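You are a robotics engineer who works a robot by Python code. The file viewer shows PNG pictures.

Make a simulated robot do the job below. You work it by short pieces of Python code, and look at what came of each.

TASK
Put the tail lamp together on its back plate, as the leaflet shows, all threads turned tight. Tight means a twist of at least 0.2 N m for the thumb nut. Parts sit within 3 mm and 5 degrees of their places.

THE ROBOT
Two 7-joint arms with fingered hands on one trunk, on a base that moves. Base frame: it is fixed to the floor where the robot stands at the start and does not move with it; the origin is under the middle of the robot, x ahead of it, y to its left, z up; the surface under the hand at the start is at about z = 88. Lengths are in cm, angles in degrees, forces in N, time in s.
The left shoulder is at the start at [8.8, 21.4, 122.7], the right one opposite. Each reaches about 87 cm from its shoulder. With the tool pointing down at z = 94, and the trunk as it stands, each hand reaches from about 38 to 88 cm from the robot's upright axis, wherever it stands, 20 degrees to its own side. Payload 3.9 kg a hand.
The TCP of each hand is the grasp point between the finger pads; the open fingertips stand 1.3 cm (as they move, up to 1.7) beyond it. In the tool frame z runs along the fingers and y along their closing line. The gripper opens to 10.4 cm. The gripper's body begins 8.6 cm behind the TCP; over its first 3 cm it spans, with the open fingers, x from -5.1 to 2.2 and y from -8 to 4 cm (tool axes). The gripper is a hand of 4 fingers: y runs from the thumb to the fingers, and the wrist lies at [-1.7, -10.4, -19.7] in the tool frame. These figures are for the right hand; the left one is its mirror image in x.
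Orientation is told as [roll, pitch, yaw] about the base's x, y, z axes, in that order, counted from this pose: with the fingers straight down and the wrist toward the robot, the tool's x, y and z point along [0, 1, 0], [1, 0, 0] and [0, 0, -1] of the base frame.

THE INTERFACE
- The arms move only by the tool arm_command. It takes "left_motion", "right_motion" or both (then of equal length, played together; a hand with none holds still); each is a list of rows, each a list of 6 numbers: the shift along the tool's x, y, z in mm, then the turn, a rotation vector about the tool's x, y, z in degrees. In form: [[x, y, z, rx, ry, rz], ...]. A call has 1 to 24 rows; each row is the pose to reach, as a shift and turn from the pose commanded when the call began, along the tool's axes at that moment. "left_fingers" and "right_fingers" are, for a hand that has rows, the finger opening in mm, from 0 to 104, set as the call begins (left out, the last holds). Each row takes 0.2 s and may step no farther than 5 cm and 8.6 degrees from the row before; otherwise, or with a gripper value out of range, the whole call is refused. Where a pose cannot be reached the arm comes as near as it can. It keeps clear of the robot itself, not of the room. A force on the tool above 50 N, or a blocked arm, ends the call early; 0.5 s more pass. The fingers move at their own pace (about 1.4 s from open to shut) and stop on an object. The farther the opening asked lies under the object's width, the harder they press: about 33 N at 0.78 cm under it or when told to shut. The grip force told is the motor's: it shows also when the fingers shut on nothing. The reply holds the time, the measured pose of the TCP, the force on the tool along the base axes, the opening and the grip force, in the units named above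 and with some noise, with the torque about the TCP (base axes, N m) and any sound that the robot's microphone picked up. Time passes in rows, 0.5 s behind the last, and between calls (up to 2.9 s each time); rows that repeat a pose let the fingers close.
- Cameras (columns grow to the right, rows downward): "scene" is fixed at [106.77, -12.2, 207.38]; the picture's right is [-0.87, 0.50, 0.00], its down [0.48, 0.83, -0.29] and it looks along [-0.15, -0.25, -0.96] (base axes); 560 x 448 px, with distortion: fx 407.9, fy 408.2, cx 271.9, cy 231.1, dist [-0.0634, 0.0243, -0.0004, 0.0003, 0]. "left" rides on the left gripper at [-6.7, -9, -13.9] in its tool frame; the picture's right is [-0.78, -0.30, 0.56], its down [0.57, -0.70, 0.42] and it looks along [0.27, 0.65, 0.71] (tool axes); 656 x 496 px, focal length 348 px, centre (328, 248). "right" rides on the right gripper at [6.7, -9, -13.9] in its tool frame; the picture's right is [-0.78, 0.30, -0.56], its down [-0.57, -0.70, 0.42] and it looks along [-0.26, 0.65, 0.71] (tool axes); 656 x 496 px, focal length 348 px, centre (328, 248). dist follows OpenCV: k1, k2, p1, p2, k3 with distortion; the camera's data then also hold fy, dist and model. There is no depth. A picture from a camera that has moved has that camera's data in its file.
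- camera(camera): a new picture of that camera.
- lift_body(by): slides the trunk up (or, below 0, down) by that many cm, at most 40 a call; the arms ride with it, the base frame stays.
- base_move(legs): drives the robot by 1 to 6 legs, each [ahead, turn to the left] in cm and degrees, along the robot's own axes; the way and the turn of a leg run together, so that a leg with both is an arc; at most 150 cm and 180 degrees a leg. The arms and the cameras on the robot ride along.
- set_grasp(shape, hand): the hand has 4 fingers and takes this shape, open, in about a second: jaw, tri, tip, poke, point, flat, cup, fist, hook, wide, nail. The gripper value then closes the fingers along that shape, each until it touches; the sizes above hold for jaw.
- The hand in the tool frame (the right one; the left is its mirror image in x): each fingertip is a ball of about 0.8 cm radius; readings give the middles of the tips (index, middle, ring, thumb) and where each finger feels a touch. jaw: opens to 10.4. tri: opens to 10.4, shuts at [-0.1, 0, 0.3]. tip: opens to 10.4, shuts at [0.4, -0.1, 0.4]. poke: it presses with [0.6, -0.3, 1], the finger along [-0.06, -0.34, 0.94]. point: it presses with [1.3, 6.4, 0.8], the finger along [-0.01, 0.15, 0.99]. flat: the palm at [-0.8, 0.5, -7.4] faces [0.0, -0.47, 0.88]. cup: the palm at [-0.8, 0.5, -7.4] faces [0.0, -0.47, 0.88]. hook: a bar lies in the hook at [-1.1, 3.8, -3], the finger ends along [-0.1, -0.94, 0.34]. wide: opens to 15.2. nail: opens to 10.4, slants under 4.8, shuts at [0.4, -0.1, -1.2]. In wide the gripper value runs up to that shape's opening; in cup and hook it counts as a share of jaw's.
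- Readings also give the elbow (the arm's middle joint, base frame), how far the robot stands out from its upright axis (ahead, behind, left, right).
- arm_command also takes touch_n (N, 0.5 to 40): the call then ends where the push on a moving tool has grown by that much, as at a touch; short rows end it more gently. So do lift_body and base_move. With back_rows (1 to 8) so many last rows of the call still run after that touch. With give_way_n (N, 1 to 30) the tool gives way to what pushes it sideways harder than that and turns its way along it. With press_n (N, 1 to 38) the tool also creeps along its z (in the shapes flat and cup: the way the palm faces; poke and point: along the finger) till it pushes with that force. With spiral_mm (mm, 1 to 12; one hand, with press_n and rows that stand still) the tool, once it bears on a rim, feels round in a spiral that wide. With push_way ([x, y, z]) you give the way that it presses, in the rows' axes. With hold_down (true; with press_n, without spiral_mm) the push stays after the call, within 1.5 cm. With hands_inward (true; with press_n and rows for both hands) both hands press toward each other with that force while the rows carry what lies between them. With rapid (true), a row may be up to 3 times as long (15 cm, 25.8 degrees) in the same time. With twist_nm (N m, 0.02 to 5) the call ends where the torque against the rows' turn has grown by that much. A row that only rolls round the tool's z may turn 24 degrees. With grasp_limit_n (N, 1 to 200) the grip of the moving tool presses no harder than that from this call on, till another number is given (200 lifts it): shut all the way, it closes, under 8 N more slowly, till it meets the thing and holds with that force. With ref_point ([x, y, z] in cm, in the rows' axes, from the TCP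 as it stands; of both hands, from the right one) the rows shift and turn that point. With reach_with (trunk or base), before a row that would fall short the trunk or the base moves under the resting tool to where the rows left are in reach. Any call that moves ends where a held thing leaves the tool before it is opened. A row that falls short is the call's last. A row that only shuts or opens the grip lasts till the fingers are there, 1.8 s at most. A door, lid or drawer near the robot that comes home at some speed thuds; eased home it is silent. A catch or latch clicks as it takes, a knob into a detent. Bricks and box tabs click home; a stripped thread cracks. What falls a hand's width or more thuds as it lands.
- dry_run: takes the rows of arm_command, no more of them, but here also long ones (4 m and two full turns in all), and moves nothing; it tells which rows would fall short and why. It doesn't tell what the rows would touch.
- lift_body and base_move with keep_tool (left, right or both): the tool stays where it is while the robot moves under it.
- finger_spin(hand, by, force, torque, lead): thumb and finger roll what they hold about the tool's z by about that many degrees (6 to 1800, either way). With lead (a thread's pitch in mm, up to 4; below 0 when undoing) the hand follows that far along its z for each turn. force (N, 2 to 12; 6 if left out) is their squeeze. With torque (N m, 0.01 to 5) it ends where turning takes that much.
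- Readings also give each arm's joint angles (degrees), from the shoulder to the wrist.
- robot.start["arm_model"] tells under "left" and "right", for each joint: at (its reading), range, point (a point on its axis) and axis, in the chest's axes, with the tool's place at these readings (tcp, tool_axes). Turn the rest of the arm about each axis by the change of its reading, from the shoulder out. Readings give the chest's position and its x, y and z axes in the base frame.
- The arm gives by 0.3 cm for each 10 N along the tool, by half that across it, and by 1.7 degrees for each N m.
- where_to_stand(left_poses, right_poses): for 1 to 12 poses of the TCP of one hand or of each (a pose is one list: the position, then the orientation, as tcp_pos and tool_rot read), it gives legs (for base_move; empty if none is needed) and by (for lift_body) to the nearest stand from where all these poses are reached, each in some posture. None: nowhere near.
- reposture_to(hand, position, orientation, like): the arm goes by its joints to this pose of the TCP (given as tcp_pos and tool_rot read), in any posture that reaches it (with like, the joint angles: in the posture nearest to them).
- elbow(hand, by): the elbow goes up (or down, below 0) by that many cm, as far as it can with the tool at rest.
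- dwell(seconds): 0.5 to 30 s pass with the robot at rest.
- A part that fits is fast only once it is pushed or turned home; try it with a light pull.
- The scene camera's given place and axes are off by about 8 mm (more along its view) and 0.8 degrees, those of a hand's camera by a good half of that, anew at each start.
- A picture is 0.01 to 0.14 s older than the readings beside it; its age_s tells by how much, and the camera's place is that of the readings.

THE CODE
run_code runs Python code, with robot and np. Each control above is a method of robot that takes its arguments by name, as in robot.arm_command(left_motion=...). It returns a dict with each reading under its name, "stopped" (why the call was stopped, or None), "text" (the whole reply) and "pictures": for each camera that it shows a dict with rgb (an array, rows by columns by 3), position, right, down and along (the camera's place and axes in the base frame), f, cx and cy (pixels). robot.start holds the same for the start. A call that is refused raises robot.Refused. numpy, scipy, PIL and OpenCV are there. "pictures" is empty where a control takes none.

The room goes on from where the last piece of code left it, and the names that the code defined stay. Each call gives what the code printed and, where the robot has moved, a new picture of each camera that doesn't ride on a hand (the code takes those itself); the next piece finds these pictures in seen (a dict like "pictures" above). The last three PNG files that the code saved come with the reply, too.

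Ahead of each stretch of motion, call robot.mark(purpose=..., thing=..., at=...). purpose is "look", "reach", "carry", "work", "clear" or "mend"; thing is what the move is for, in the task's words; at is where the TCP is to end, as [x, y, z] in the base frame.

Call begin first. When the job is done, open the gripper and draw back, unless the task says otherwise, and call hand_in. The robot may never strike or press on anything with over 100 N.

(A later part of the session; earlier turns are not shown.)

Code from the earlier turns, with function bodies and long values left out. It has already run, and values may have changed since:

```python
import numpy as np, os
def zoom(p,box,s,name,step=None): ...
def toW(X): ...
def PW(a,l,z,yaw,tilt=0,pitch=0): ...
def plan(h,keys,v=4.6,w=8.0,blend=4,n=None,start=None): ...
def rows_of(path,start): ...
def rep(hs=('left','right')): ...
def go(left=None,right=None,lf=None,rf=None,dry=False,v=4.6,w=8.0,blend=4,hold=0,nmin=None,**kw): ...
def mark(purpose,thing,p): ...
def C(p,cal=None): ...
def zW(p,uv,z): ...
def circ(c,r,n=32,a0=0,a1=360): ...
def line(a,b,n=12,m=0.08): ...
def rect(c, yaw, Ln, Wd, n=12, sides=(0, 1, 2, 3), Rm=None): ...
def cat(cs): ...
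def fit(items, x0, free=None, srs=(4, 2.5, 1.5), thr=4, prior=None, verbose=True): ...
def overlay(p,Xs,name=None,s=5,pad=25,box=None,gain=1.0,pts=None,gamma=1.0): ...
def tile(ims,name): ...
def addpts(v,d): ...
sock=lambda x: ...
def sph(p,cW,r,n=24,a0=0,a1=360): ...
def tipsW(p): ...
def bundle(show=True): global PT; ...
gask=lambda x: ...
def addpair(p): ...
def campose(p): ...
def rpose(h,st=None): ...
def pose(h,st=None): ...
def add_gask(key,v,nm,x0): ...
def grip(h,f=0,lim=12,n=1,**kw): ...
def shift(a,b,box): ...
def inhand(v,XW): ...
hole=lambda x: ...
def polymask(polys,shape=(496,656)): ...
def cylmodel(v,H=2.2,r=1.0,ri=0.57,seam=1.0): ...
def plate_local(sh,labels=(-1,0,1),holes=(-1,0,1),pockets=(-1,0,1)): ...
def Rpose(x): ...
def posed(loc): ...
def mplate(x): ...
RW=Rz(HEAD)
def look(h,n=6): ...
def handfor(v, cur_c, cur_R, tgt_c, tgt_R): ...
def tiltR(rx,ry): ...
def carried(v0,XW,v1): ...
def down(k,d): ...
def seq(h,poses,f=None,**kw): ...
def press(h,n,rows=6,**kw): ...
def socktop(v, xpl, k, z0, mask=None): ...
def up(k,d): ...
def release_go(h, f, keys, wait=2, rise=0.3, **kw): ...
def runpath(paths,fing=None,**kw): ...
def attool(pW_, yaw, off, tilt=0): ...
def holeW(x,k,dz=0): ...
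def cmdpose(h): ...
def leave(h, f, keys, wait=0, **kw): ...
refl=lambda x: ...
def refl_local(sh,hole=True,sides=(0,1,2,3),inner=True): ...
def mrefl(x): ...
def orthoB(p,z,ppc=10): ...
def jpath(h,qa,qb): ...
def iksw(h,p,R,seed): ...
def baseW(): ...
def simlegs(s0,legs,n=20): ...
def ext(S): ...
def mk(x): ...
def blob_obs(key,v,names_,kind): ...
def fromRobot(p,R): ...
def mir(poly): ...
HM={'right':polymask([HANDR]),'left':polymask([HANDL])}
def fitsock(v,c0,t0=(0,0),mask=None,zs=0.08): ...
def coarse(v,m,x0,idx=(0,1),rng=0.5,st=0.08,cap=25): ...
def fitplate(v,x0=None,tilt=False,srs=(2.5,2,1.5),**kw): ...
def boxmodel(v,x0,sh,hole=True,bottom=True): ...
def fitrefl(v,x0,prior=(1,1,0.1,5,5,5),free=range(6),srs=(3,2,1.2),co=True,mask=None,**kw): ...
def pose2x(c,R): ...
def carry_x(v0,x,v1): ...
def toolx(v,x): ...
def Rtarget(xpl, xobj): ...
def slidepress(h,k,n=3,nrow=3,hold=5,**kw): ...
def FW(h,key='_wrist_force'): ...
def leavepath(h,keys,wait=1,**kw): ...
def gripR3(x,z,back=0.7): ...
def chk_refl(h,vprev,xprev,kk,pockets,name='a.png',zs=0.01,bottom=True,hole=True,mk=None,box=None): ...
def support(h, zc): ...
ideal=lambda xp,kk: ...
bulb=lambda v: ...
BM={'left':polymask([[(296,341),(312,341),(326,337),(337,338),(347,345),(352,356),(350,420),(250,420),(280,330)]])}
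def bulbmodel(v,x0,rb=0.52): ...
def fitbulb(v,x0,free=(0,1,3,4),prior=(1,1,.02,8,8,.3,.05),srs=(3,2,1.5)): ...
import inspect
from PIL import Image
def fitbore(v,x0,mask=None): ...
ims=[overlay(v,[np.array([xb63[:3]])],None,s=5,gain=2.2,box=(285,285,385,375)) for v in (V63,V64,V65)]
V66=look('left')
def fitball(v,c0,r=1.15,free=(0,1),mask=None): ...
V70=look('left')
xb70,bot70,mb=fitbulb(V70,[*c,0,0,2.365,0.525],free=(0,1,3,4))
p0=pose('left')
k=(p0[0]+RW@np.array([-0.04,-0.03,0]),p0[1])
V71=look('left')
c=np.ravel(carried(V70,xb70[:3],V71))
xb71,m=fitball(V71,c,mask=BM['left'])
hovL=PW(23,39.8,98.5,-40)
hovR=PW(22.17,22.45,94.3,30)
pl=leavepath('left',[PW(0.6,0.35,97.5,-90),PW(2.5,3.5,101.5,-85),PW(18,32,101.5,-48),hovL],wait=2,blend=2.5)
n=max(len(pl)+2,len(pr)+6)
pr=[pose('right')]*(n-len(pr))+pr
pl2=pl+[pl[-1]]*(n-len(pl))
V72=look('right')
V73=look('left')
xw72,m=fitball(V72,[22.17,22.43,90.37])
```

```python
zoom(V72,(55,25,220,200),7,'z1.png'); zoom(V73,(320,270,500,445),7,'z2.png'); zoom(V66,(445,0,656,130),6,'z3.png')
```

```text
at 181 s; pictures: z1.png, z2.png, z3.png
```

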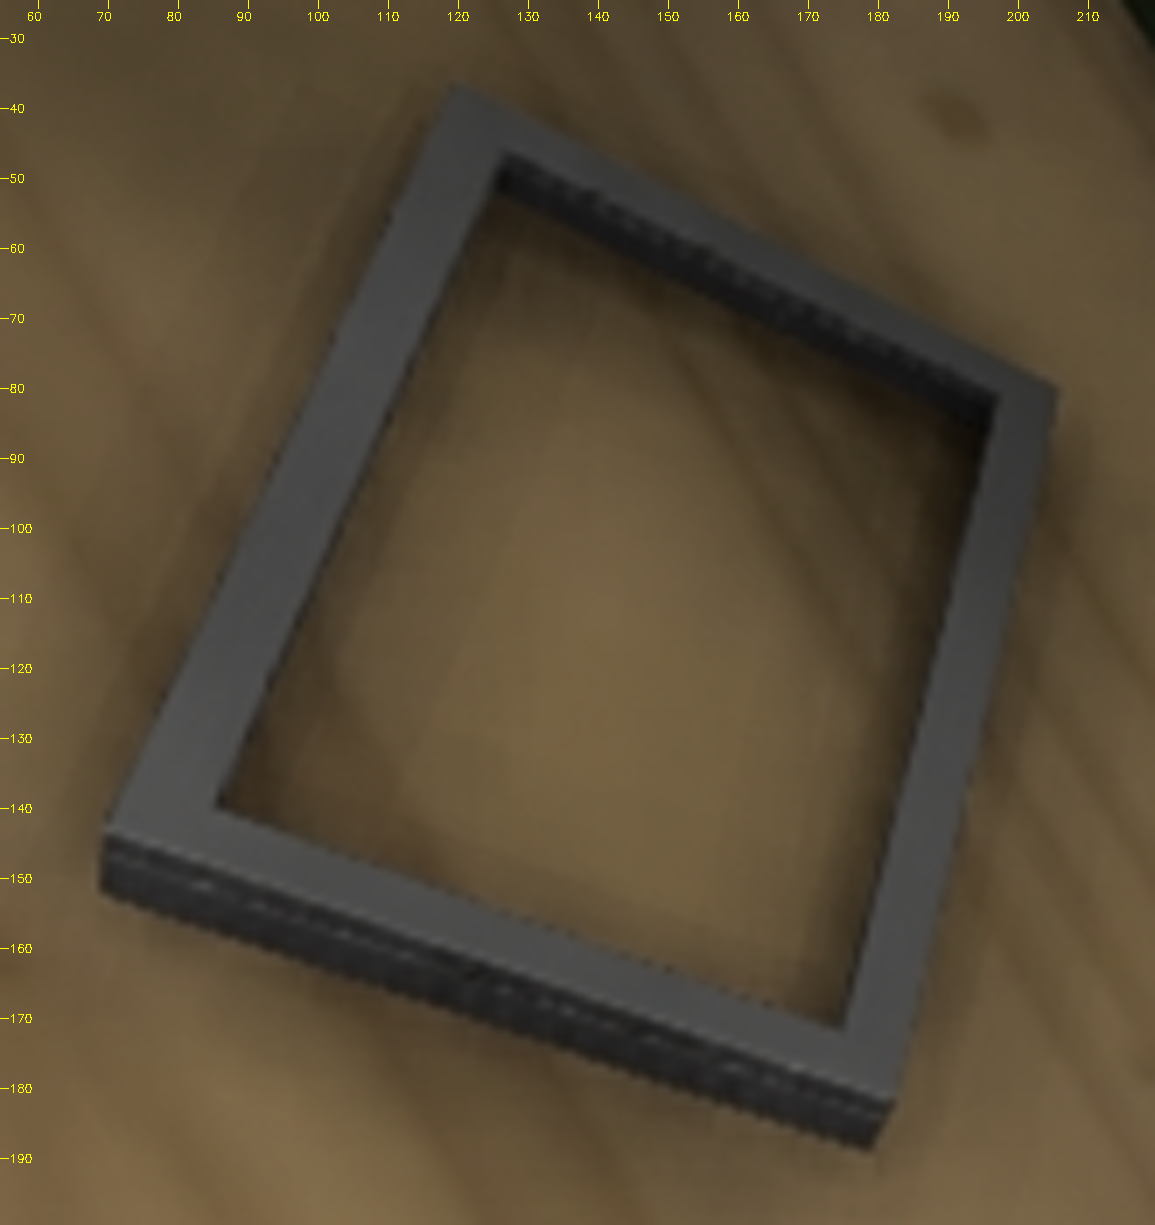

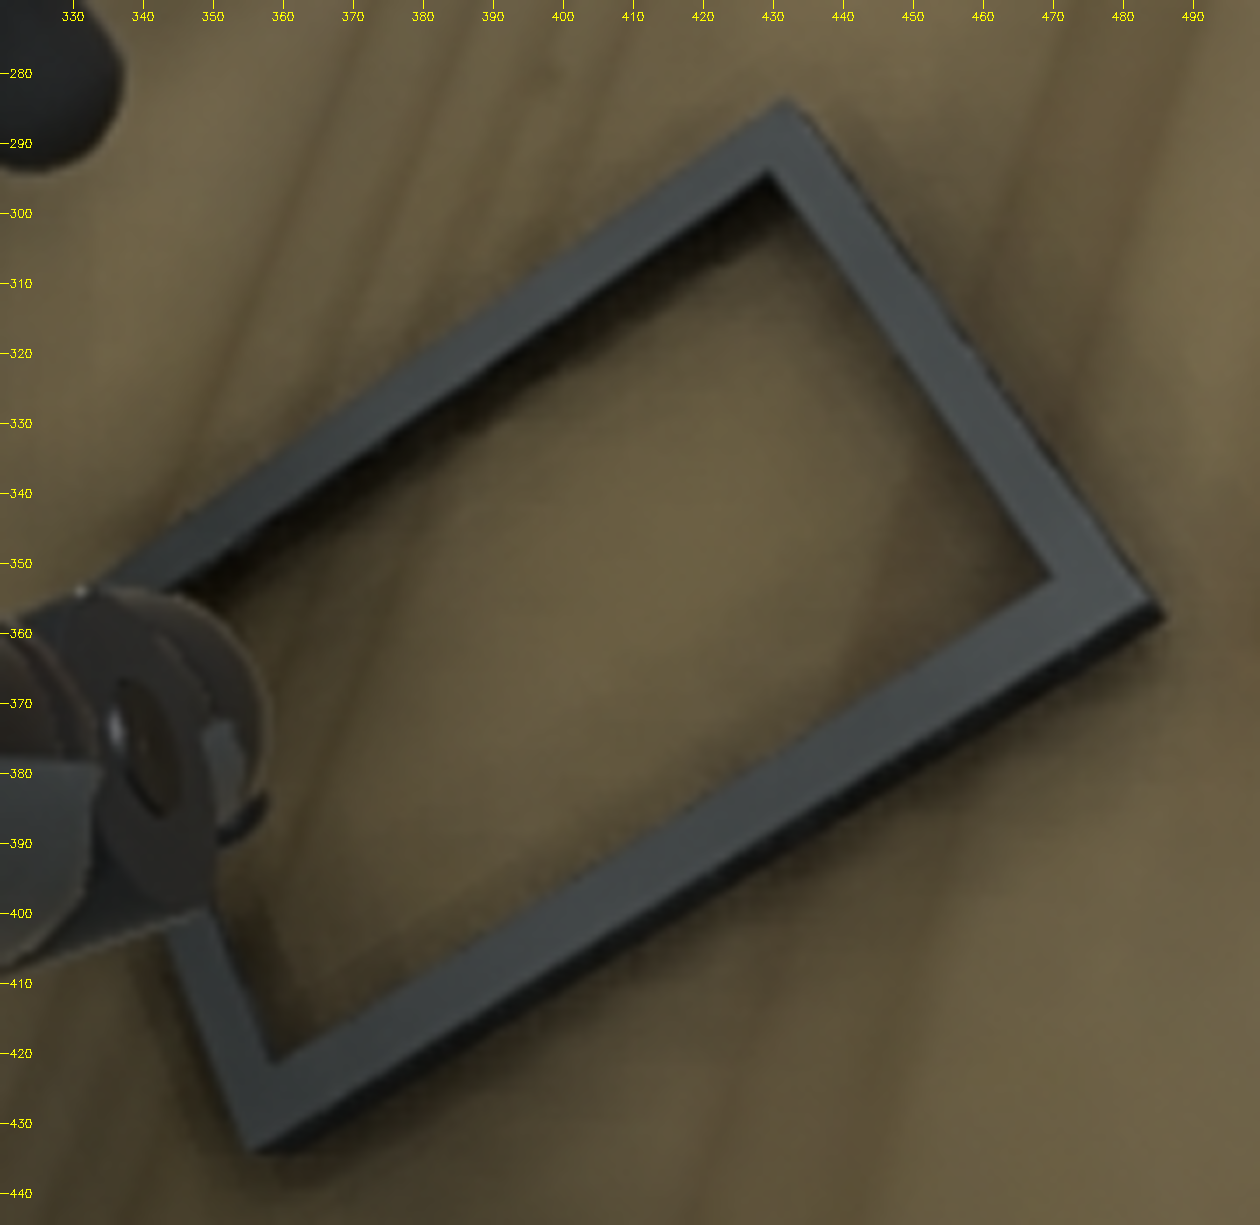

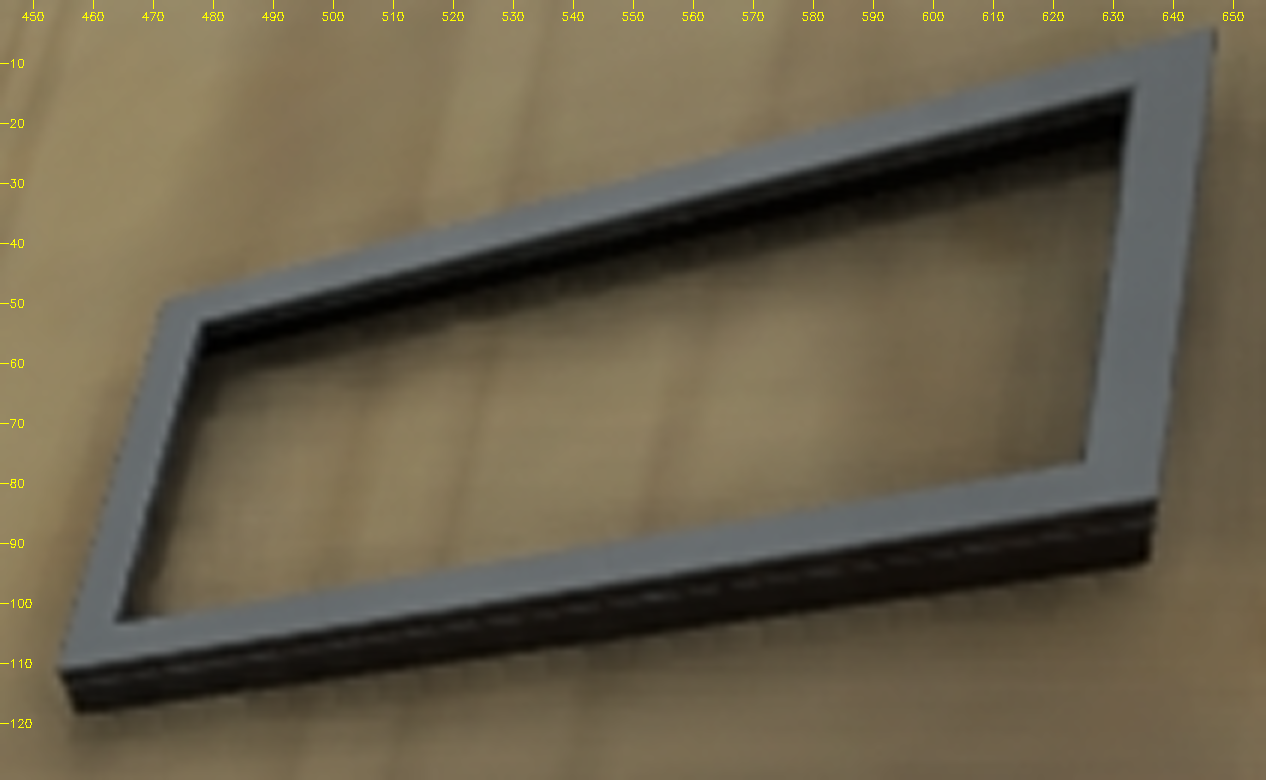

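```python
def gask_local(v,x,GS,n=12):
    L,Wd,Li,Wi,h=GS
    o=Rpose(x).T@(toW(C(v)['position'])-np.array(x[:3]))
    vis=[s for s,ok in ((0,o[1]>Wd/2+1.5),(1,o[0]<-L/2-1.5),(2,o[1]<-Wd/2-1.5),(3,o[0]>L/2+1.5)) if ok]
    cs=[rect([0,0,0],0,L,Wd,n),rect([0,0,0],0,Li,Wi,n)]
    if vis: cs.append(rect([0,0,-h],0,L,Wd,n,sides=vis))
    return cat(cs)
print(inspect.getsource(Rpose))
print(np.round([zW(V73,u,88.7) for u in [(432,283.5),(484,355),(355.5,433)]],2))
print(np.round([zW(V72,u,88.7) for u in [(120,36.5),(205.5,80),(182.5,182),(69.5,143)]],2))
print(np.round([zW(V66,u,88.7) for u in [(471.5,49.5),(647,4.5),(637.5,82.5),(454.5,111.5)]],2))
print(np.round([zW(V66,u,88.7) for u in [(478,53),(633.5,14),(625.5,76.5),(464,103)]],2))
print(type(HM),HM.keys() if isinstance(HM,dict) else HM.shape)
```

```text
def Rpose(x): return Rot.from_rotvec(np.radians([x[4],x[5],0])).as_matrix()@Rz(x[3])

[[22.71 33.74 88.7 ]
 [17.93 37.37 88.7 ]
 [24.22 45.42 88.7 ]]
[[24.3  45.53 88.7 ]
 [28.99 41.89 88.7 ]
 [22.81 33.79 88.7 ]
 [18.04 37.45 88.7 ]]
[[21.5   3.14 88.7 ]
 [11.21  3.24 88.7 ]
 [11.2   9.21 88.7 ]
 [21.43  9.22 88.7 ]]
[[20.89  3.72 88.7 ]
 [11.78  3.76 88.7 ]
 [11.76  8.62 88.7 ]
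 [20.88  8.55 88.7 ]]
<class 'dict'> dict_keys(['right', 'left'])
at 181 s; pictures: none, as the robot has not moved
```

```python
GS=[10.2,6.0,9.05,4.85,0.8]
def gmodel(v,x0,zt=87.9):
    def m(x):
        xp=[x[0],x[1],zt+x[7],x[2],0,0]; loc=gask_local(v,[x0[0],x0[1],88.7,x0[2],0,0],x[3:8]); return posed(loc)(xp)
    return m
def autohm(v,poly):
    v['mask']=polymask(poly) if not isinstance(poly,np.ndarray) else poly
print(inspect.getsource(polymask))
mk=np.zeros((496,656),bool); mk[350:405,300:362]=True; V73['mask']=mk; V72['mask']=None; V66['mask']=None
res=[]
for v,x0 in ((V73,[23.46,39.58,52.2]),(V72,[23.53,39.66,52.2]),(V66,[16.33,6.2,0])):
    m=gmodel(v,x0); x=fit([(v,m)],x0+GS,srs=(3,2,1.5),thr=2); res.append((v,m,x))
ims=[overlay(v,[m(x)[0]],None,s=4,pad=10,gain=1.4) for v,m,x in res]
H=max(i.shape[0] for i in ims); Image.fromarray(np.hstack([np.pad(i,((0,H-i.shape[0]),(0,0),(0,0))) for i in ims])).save('o.png')
```

```text
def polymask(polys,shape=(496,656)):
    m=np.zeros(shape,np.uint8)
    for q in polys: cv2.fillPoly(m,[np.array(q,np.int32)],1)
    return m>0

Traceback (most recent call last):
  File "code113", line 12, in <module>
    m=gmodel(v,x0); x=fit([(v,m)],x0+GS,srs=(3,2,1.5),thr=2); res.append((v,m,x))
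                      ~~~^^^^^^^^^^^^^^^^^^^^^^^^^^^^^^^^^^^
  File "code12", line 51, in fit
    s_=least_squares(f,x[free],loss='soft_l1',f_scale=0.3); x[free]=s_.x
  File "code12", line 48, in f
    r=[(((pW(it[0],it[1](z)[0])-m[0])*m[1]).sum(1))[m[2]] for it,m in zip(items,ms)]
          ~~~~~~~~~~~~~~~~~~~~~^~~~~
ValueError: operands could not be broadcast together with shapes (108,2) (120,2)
at 181 s; pictures: none, as the robot has not moved
```

```python
def gvis(v,x,L=10.2,Wd=6.0,mg=2.0):
    o=Rpose(x).T@(toW(C(v)['position'])-np.array(x[:3]))
    return [s for s,ok in ((0,o[1]>Wd/2+mg),(1,o[0]<-L/2-mg),(2,o[1]<-Wd/2-mg),(3,o[0]>L/2+mg)) if ok]
def gask_local(vis,GS,n=12):
    L,Wd,Li,Wi,h=GS
    cs=[rect([0,0,0],0,L,Wd,n),rect([0,0,0],0,Li,Wi,n)]
    if vis: cs.append(rect([0,0,-h],0,L,Wd,n,sides=vis))
    return cat(cs)
def gmodel(v,x0,zt=87.9):
    vis=gvis(v,[x0[0],x0[1],88.7,x0[2],0,0])
    return lambda x: posed(gask_local(vis,x[3:8]))([x[0],x[1],zt+x[7],x[2],0,0])
res=[]
for v,x0 in ((V73,[23.46,39.58,52.2]),(V72,[23.53,39.66,52.2]),(V66,[16.33,6.2,0])):
    m=gmodel(v,x0); x=fit([(v,m)],x0+GS,srs=(2.5,2,1.5),thr=2); res.append((v,m,x))
ims=[overlay(v,[m(x)[0]],None,s=4,pad=10,gain=1.4) for v,m,x in res]
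H=max(i.shape[0] for i in ims); Image.fromarray(np.hstack([np.pad(i,((0,H-i.shape[0]),(0,0),(0,0))) for i in ims])).save('o.png')
```

```text
fit [23.871, 39.609, 52.381, 10.61, 6.257, 9.449, 5.044, -0.014] n [88] med px 0.09
fit [23.524, 39.654, 52.422, 10.255, 5.975, 9.073, 4.881, 0.818] n [108] med px 0.12
fit [16.322, 6.228, -0.024, 10.218, 6.038, 9.114, 4.851, 0.838] n [108] med px 0.10
at 181 s; pictures: none, as the robot has not moved
```

```python
GS=[10.23,6.0,9.09,4.87,0.82]
def fitg(v,x0,free=(0,1,3),mask=None,srs=(3,2,1.5),prior=(1,1,.3,5,5,5),thr=2,co=True,sides=None):
    keep=v.get('mask')
    if mask is not None: v['mask']=mask
    m=posed(gask_local(gvis(v,x0) if sides is None else sides,GS))
    if co: x0=coarse(v,m,x0)
    x=fit([(v,m)],x0,free=free,srs=srs,thr=thr,prior=prior); v['mask']=keep
    return x,m
xg1,m=fitg(V73,[23.46,39.58,88.72,52.3,0,0])
kL=PW(xg1[0],xg1[1],91.0,xg1[3]-90)
kR=attool(xw72[:3],30,(-0.12,0.05,0.3))
print(toW(kL[0]),toW(kR[0]))
go(left=[kL],right=[kR],v=2.5,dry=True)
mark('reach','white bulb',kR)
go(left=[kL],right=[kR],v=2.5,lf=76)
rep()
V74=look('right'); V75=look('left')
xw74,m=fitball(V74,xw72[:3],mask=BM['right']); print(inhand(V74,xw74[:3]))
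Image.fromarray(overlay(V74,[m(xw74)[0]],None,s=5,pad=40)).save('o.png')
m=posed(gask_local(gvis(V75,xg1),GS))
Image.fromarray(overlay(V75,[m(xg1)[0]],None,s=4,pad=40,gain=1.3)).save('v.png')
```

```text
fit [23.444, 39.618, 88.72, 52.378, 0.0, 0.0] n [88] med px 0.18
[23.44 39.62 91.  ] [22.19 22.31 90.67]
5 rows: every row is in reach
left fingertips at the last pose, as now bent (base frame): [[102.2, -57.5, 90.6], [103.6, -58.9, 90.6], [107.2, -58.3, 96.4], [106.5, -54.8, 90.7]]
right fingertips at the last pose, as now bent (base frame): [[89.3, -54.0, 90.4], [87.5, -54.7, 90.4], [84.6, -52.3, 96.2], [86.8, -49.5, 90.5]]
t 182.7 stopped None
left W [23.44 39.51 91.11] rpy [ -0.21   0.21 -37.87] F [-0.2, 0.7, 0.1] T [-0.01, -0.03, 0.01] gap 7.73 grip 0.1
   q [56.9, 57.9, -71.1, 78.4, 87.7, -35.4, -9.8] elbow [-15.49  56.89 122.46] tips [[-1.12, 4.55, 0.45], [1.12, 4.55, 0.41], [3.02, -0.69, -5.4], [0.0, -4.71, 0.31]]
right W [22.37 22.24 90.78] rpy [ 0.23  0.25 30.15] F [0.1, -0.8, 0.2] T [-0.01, 0.02, -0.02] gap 3.28 grip 0.0
   q [50.5, 10.1, -51.4, 64.9, 30.0, -55.6, 26.6] elbow [-12.77  -6.23 111.29] tips [[0.87, 2.39, 0.47], [-1.07, 2.54, 0.41], [-3.02, -0.73, -5.48], [0.01, -2.6, 0.3]]
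left joints allow a turn about the tool's z of: [40.0, 0.0]
right joints allow a turn about the tool's z of: [70.0, -50.0]
fit [22.24, 22.345, 90.37, 1.15] n [29] med px 0.46
[[ 0.16 -0.06  0.41]]
at 183 s; pictures: scene, o.png, v.png
```

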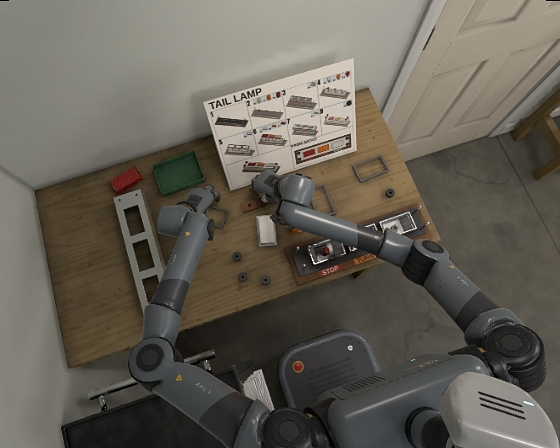

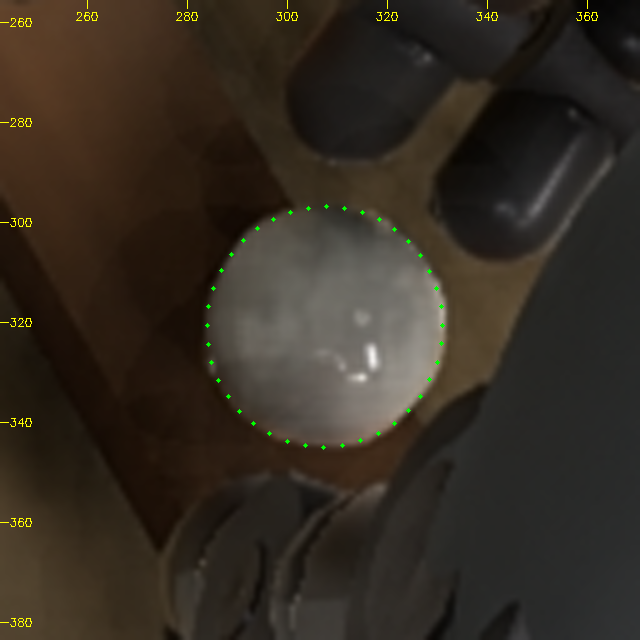

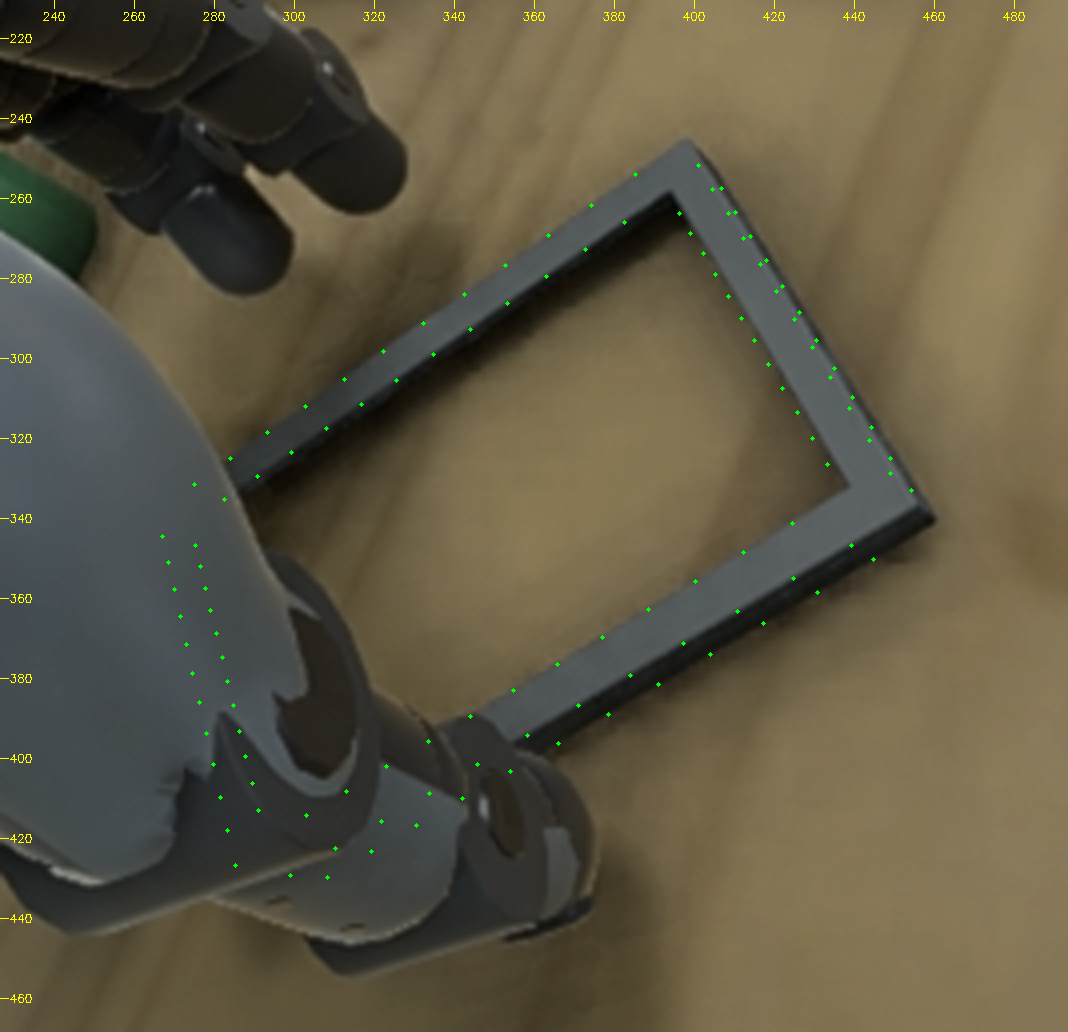

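```python
GM={'left':polymask([[(0,0),(330,200),(330,265),(300,286),(262,285),(286,330),(298,348),(322,381),(350,388),(376,410),(378,460),(0,495)]])}
GM['right']=GM['left'][:,::-1]
xg75,m=fitg(V75,xg1,mask=GM['left'])
print(inhand(V75,xg75[:3]))
pR=pose('right'); kR=(pR[0]+pR[1]@np.array([0.24,-0.08,0.05]),pR[1])
kL=PW(xg75[0],xg75[1],89.45,xg75[3]-90)
mark('reach','white bulb',kR)
go(left=[kL],right=[kR],v=1.2)
grip('right',0,12)
rep()
V76=look('right'); V77=look('left')
xw76,m=fitball(V76,xw74[:3],mask=BM['right']); print(inhand(V76,xw76[:3]))
Image.fromarray(overlay(V76,[m(xw76)[0]],None,s=5,pad=40)).save('o.png')
xg77,m=fitg(V77,xg75,mask=GM['left']); print(inhand(V77,xg77[:3]))
Image.fromarray(overlay(V77,[m(xg77)[0]],None,s=4,pad=40,gain=1.3)).save('v.png')
```

```text
fit [23.399, 39.534, 88.72, 52.3, 0.0, 0.0] n [79] med px 0.12
[[ 0.01 -0.04  2.39]]
t 184.6 stopped None
left W [23.36 39.8  89.32] rpy [ -0.15   0.2  -37.39] F [-0.1, -0.7, -0.9] T [0.0, 0.01, 0.02] gap 7.73 grip 0.1
   q [55.7, 56.4, -71.4, 76.5, 87.0, -34.0, -10.1] elbow [-15.45  56.11 121.61] tips [[-1.12, 4.55, 0.45], [1.12, 4.55, 0.41], [3.02, -0.69, -5.4], [0.0, -4.71, 0.31]]
right W [22.12 22.35 90.79] rpy [ 0.23  0.2  30.2 ] F [0.1, 0.1, -0.2] T [0.03, 0.02, -0.01] gap 1.58 grip 4.9
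   q [50.3, 10.0, -51.4, 65.2, 29.7, -55.8, 26.8] elbow [-13.34  -6.42 111.1 ] tips [[0.79, 1.49, 0.34], [-1.02, 1.18, 0.4], [-3.02, -0.73, -5.48], [-0.13, -2.09, 0.22]]
left_mean force: [0.14, 0.24, 0.21]
right_mean force: [0.26, 0.06, 0.09]
right_touch: [-, [-0.67, 0.7, 0.29], -, [0.04, -1.4, 0.49]]
right joints allow a turn about the tool's z of: [70.0, -50.0]
fit [22.035, 22.217, 90.37, 1.15] n [27] med px 0.41
[[-0.07 -0.14  0.42]]
fit [23.342, 39.702, 88.72, 52.294, 0.0, 0.0] n [64] med px 0.18
[[-0.08  0.05  0.6 ]]
at 185 s; pictures: scene, o.png, v.png
```

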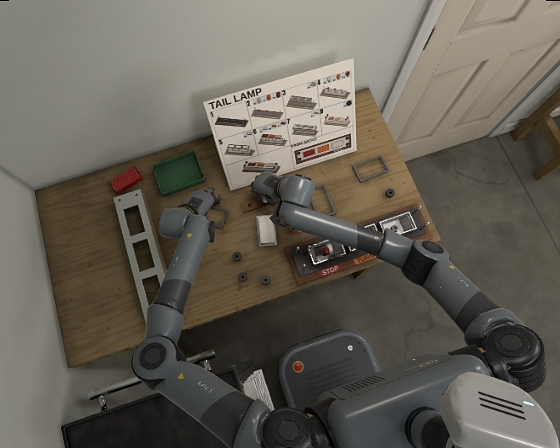

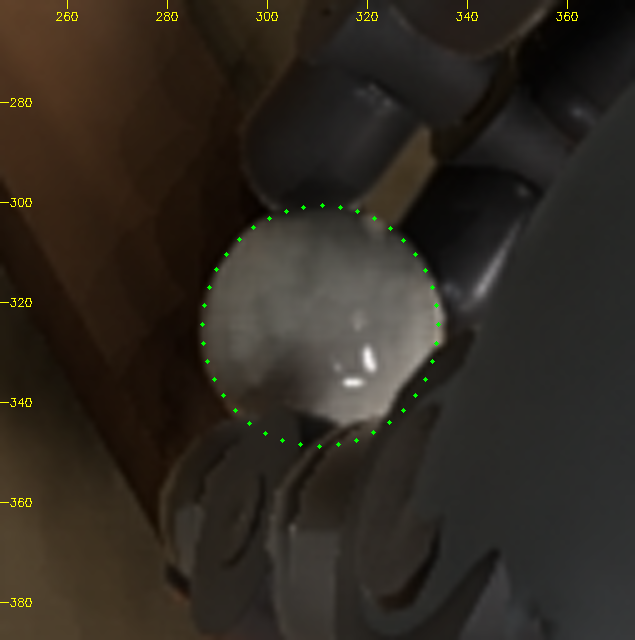

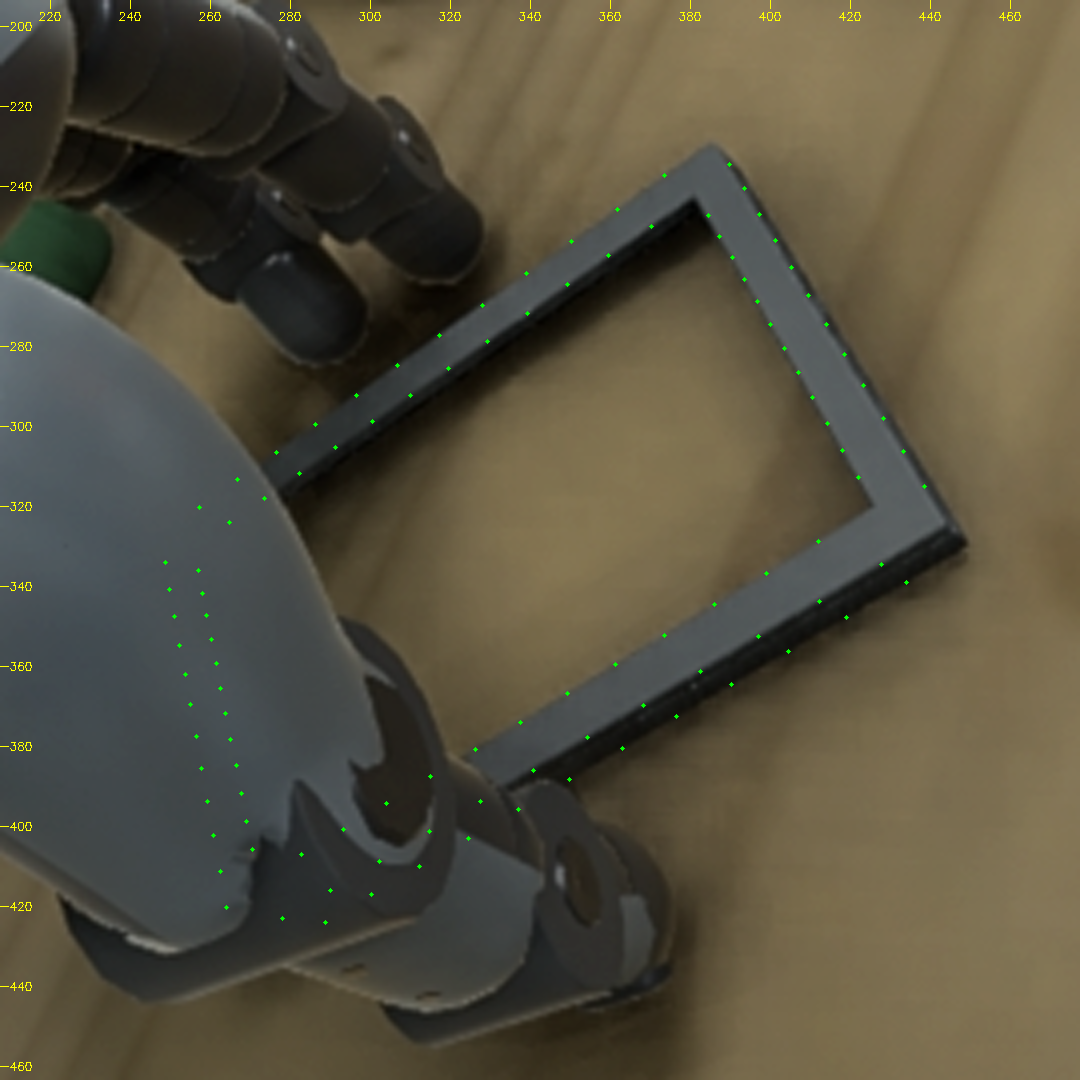

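```python
mark('reach','gasket',down(pose('left'),0.2))
press('left',2,rows=2)
rep('left')
press('left',2,rows=3,left_fingers=0,grasp_limit_n=8)
rep()
V78=look('right'); V79=look('left')
xw78,m=fitball(V78,xw76[:3],mask=BM['right']); print(inhand(V78,xw78[:3]))
Image.fromarray(overlay(V78,[m(xw78)[0]],None,s=5,pad=40)).save('o.png')
xg79,m=fitg(V79,xg77,mask=GM['left']); print(inhand(V79,xg79[:3]))
Image.fromarray(overlay(V79,[m(xg79)[0]],None,s=4,pad=40,gain=1.3)).save('v.png')
```

```text
t 185.6 stopped None
left W [23.43 39.84 89.3 ] rpy [  0.21   0.07 -37.4 ] F [0.5, -0.2, 1.7] T [-0.08, 0.04, 0.02] gap 7.68 grip 0.1
   q [55.6, 56.3, -71.6, 76.6, 86.3, -33.6, -9.8] elbow [-15.24  56.56 121.58] tips [[-1.12, 4.55, 0.45], [1.09, 4.49, 0.43], [3.02, -0.69, -5.4], [0.0, -4.71, 0.31]]
left_mean force: [0.17, 0.42, 1.08]
left_touch: [-, [0.97, 4.62, 1.28], -, -]
right_mean force: [0.25, 0.76, 0.51]
right_touch: [[0.7, 0.91, 0.32], [-0.62, 0.83, 0.22], -, [0.01, -1.2, 0.41]]
left joints allow a turn about the tool's z of: [40.0, 0.0]
t 187.1 stopped None
left W [23.51 39.83 89.38] rpy [  0.31  -0.17 -37.3 ] F [-0.4, -0.8, 3.7] T [-0.02, 0.07, -0.03] gap 5.65 grip 8.2
   q [55.5, 56.5, -71.6, 76.9, 86.2, -33.4, -9.6] elbow [-15.65  56.4  121.49] tips [[-1.02, 3.57, 0.43], [1.15, 3.63, 0.44], [3.01, -0.67, -5.64], [0.0, -3.77, 0.34]]
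right W [22.1  22.31 90.77] rpy [ 0.32  0.36 30.13] F [-0.2, 0.6, 0.7] T [0.02, 0.01, 0.03] gap 1.54 grip 8.3
   q [50.3, 10.0, -51.4, 65.2, 29.8, -55.8, 26.8] elbow [-13.34  -6.42 111.1 ] tips [[0.77, 1.35, 0.36], [-1.1, 1.18, 0.24], [-3.06, -0.49, -6.35], [-0.15, -1.88, 0.27]]
left_mean force: [-0.59, -0.33, 2.49]
left_touch: [[-1.02, 2.91, 0.4], [1.07, 3.16, 0.79], -, [0.03, -3.05, 0.39]]
right_mean force: [-0.21, 1.13, -0.09]
right_touch: [[0.59, 0.91, 0.26], [-0.63, 0.78, 0.22], -, [-0.04, -1.35, 0.41]]
left joints allow a turn about the tool's z of: [40.0, 0.0]
fit [22.1, 22.226, 90.37, 1.15] n [27] med px 0.44
[[-0.08 -0.04  0.4 ]]
fit [23.525, 39.746, 88.72, 52.564, 0.0, 0.0] n [63] med px 0.22
[[-0.06  0.06  0.65]]
at 187 s; pictures: scene, o.png, v.png
```

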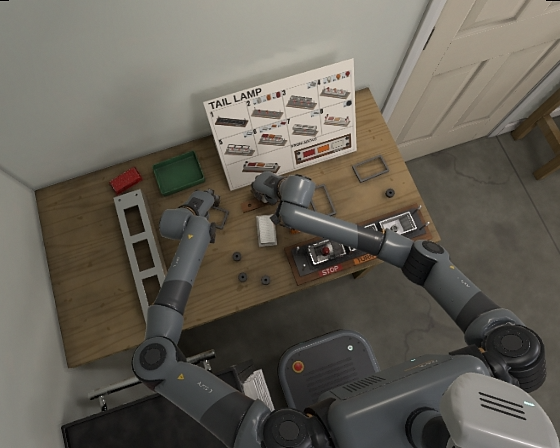

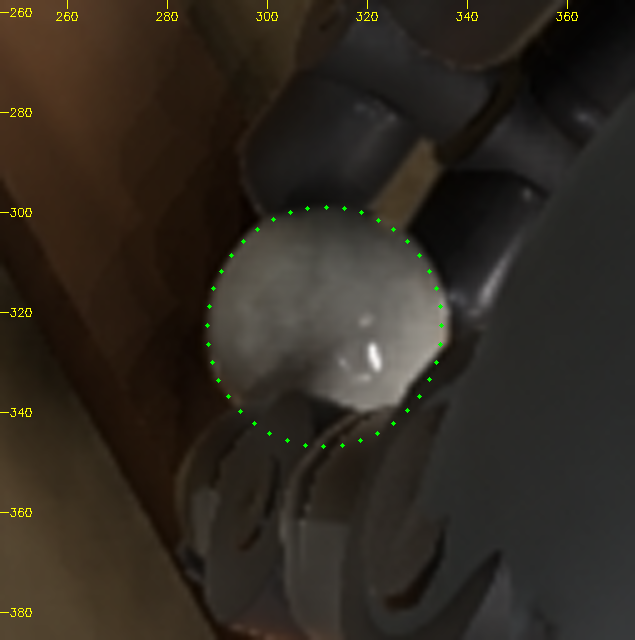

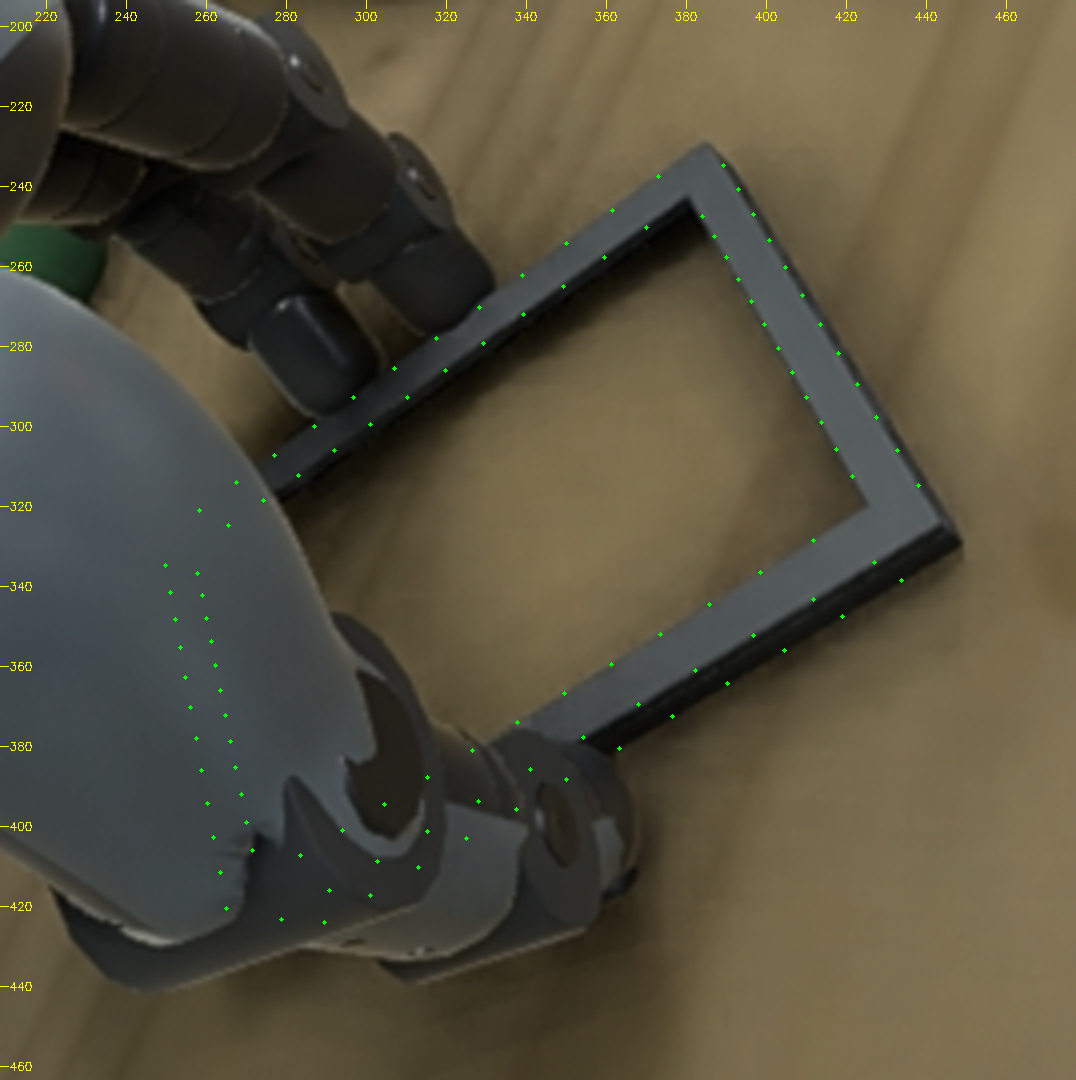

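```python
xg79z,m=fitg(V79,xg79,free=(0,1,2,3),mask=GM['left'],co=False); print(inhand(V79,xg79z[:3]))
pL=pose('left'); pR=pose('right')
kR=attool([0.63,-10.68,95.55],90,(-0.1,-0.04,0.4))
kL=PW(0.68,11.35,98.3,0)
prr=plan('right',[up(pR,3.2),PW(18,17,100,40),PW(2.5,-8,100.7,86),up(kR,3.0),kR],blend=2.0)
off=pL[0]-cmdpose('left')[0]
pll=[up(pL,0.7),up(pL,1.6)]+plan('left',[PW(22.5,38.5,95,-35),PW(12,25,100.8,-16),PW(2,13,100.8,-2),kL],start=up(pL,1.6),blend=3,n=len(prr))
pll=[(p+off,R) for p,R in pll]
n=max(len(pll),len(prr)); print(len(pll),len(prr))
pll+= [pll[-1]]*(n-len(pll)); prr+=[prr[-1]]*(n-len(prr))
for i in range(0,n,2): print(i,toW(pll[i][0]),toW(prr[i][0]))
print(robot.dry_run(left_motion=rows_of(pll,pL),right_motion=rows_of(prr,pR))['text'])
```

```text
fit [23.474, 39.77, 88.818, 52.705, 0.0, 0.0] n [75] med px 0.12
[[-0.07  0.01  0.56]]
14 12
0 [23.51 39.83 90.3 ] [22.06 22.26 92.99]
2 [23.07 39.25 92.95] [18.38 17.46 99.32]
4 [19.33 34.43 96.97] [ 13.7   10.06 100.19]
6 [14.91 28.74 99.42] [  9.01   2.5  100.41]
8 [ 10.3   22.96 101.02] [  4.32  -5.06 100.62]
10 [  5.43  17.12 101.02] [  0.54 -10.63  97.73]
12 [ 1.29 12.12 99.68] [  0.53 -10.64  95.95]
every row is in reach
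left fingertips at the last pose, as now bent (base frame): [[79.5, -31.9, 98.1], [81.5, -32.4, 98.1], [84.2, -28.5, 104.1], [81.8, -25.0, 98.2]]
right fingertips at the last pose, as now bent (base frame): [[61.1, -23.9, 95.5], [60.6, -25.7, 95.5], [58.5, -27.2, 102.2], [57.7, -24.2, 95.5]]
at 187 s; pictures: scene
```

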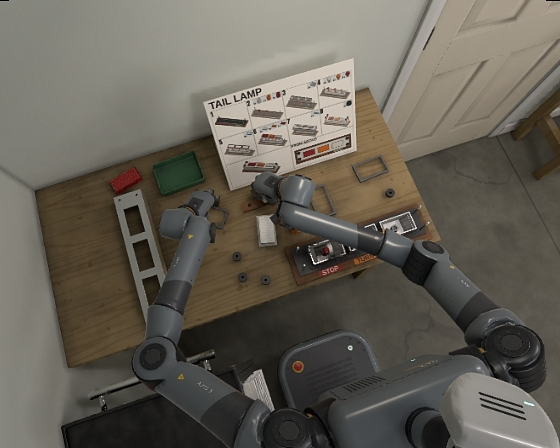

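```python
prr=[up(pR,0.9),up(pR,2.4)]+plan('right',[up(pR,4.0),PW(18,17,100,40),PW(2.5,-8,100.9,86),up(kR,3.5),kR],blend=2.0,start=up(pR,2.4),n=14)
pll=[up(pL,0.7),up(pL,1.6)]+plan('left',[PW(22.5,38.5,95,-35),PW(12,25,100.8,-16),PW(2,13,100.8,-2),kL],start=up(pL,1.6),blend=3,n=len(prr)-2)
pll=[(p+off,R) for p,R in pll]
prr+=[prr[-1]]; 
mark('carry','white bulb',kR)
r=runpath({'left':pll,'right':prr},grasp_limit_n=10)
rep()
V80=look('right'); V81=look('left')
c=np.ravel(carried(V78,xw78[:3],V80)); print(c)
xb80,bot80,mb=fitbulb(V80,[*c,0,0,2.365,0.525],free=(0,1,3,4))
xs80,ms=fitbore(V80,[0.63,-10.68,91.65]); print(bot80,xs80)
overlay(V80,[mb(xb80)[0],ms(xs80)[0]],'o.png',s=10,gain=1.6)
Image.fromarray(V81['rgb']).resize((1312,992)).save('v.png')
```

```text
t 188.5 stopped stopped in row 5 (left hand): the held thing left the tool; the commanded pose is now the measured one
left W [22.98 39.22 92.51] rpy [  0.06   0.09 -36.11] F [0.0, 0.2, -0.7] T [0.01, 0.03, -0.04] gap 2.74 grip 0.0
   q [56.8, 60.4, -70.9, 83.5, 82.4, -35.6, -2.2] elbow [-16.25  57.29 123.25] tips [[-0.87, 2.05, 0.37], [1.11, 2.25, 0.44], [2.99, -0.78, -5.4], [0.01, -2.17, 0.34]]
right W [21.72 21.9  95.07] rpy [ 0.08  0.14 31.31] F [-0.1, -1.2, 0.3] T [0.03, 0.01, 0.01] gap 1.41 grip 8.1
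   q [50.6, 13.1, -48.7, 73.2, 31.2, -62.1, 25.8] elbow [-12.69  -8.23 111.63] tips [[0.82, 1.49, 0.46], [-1.12, 1.21, 0.37], [-3.06, -0.47, -6.53], [-0.14, -1.87, 0.34]]
right_touch: [[0.55, 0.9, 0.27], [-0.74, 0.79, 0.27], -, [-0.02, -1.18, 0.41]]
left joints allow a turn about the tool's z of: [50.0, -140.0]
right joints allow a turn about the tool's z of: [80.0, -60.0]
stopped in row 5 (left hand): the held thing left the tool; the commanded pose is now the measured one
[21.76 21.72 94.58]
fit [21.832, 21.738, 94.585, -1.81, -2.171, 2.365, 0.525] n [36] med px 0.31
numpy/_core/fromnumeric.py:3860: RuntimeWarning: Mean of empty slice.
  return _methods._mean(a, axis=axis, dtype=dtype,
numpy/_core/_methods.py:144: RuntimeWarning: invalid value encountered in scalar divide
  ret = ret.dtype.type(ret / rcount)
fit [0.63, -10.68, 91.65] n [0] med px nan
[21.92 21.66 92.22] [  0.63 -10.68  91.65]
at 189 s; pictures: scene, o.png, v.png
```

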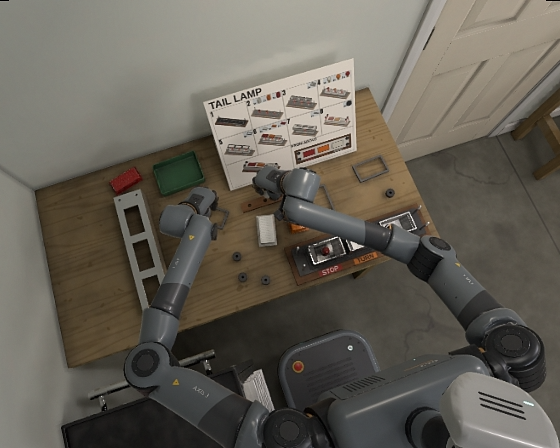

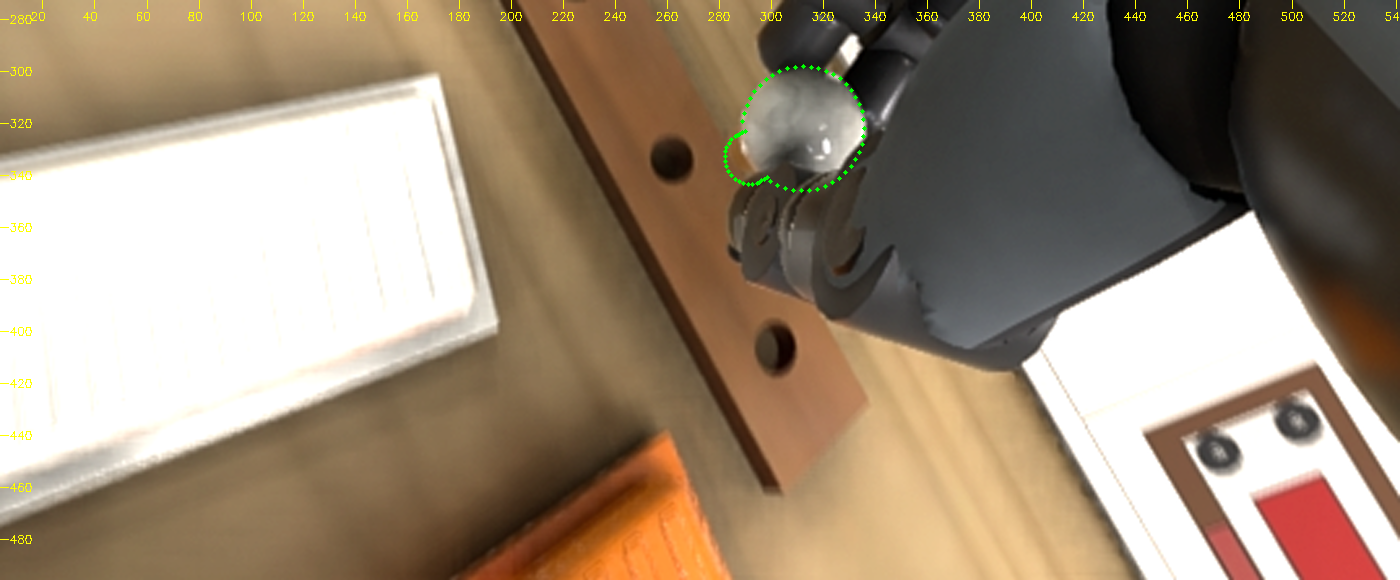

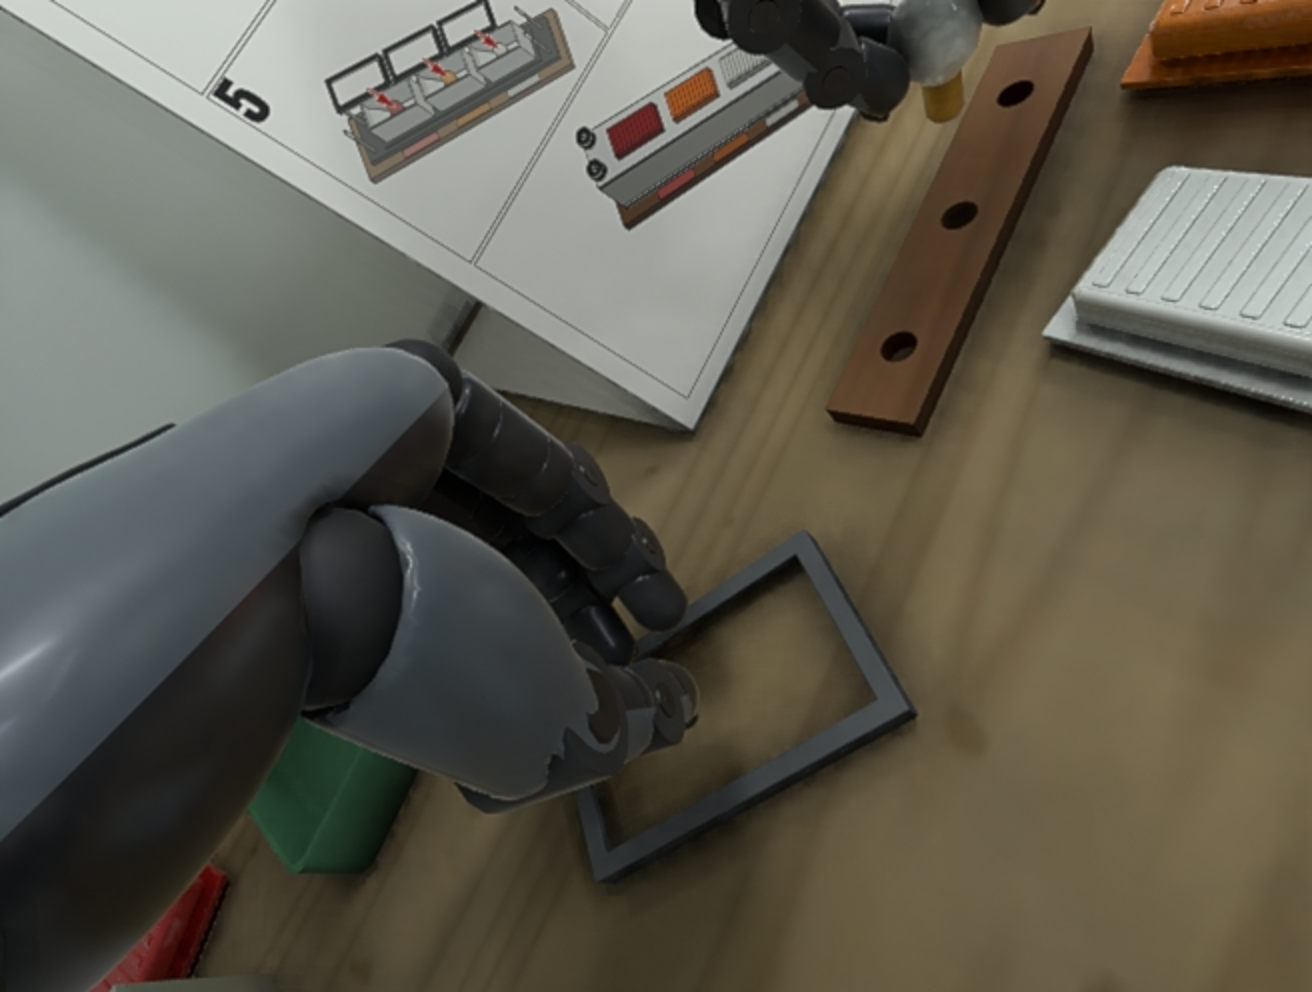

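```python
mk=polymask([[(0,0),(330,200),(345,300),(340,318),(350,345),(348,372),(310,392),(240,410),(0,495)]])
xg81,m=fitg(V81,xg79,mask=mk)
print('was',xg79)
Image.fromarray(overlay(V81,[m(xg81)[0]],None,s=4,pad=40,gain=1.3)).save('v.png')
print('tray',zW(V72,(285,122),88.0),zW(V72,(345,113),88.0),zW(V72,(283,101),91.0),zW(V72,(360,93),91.0))
zoom(V81,(370,0,520,80),8,'z.png')
zoom(V75,(250,200,400,470),4,'z2.png')
```

```text
fit [23.175, 39.695, 88.72, 53.284, 0.0, 0.0] n [92] med px 0.14
was [23.52 39.75 88.72 52.56  0.    0.  ]
tray [35.24 37.93 88.  ] [44.65 38.32 88.  ] [32.89 37.74 91.  ] [44.23 38.34 91.  ]
at 189 s; pictures: v.png, z.png, z2.png
```

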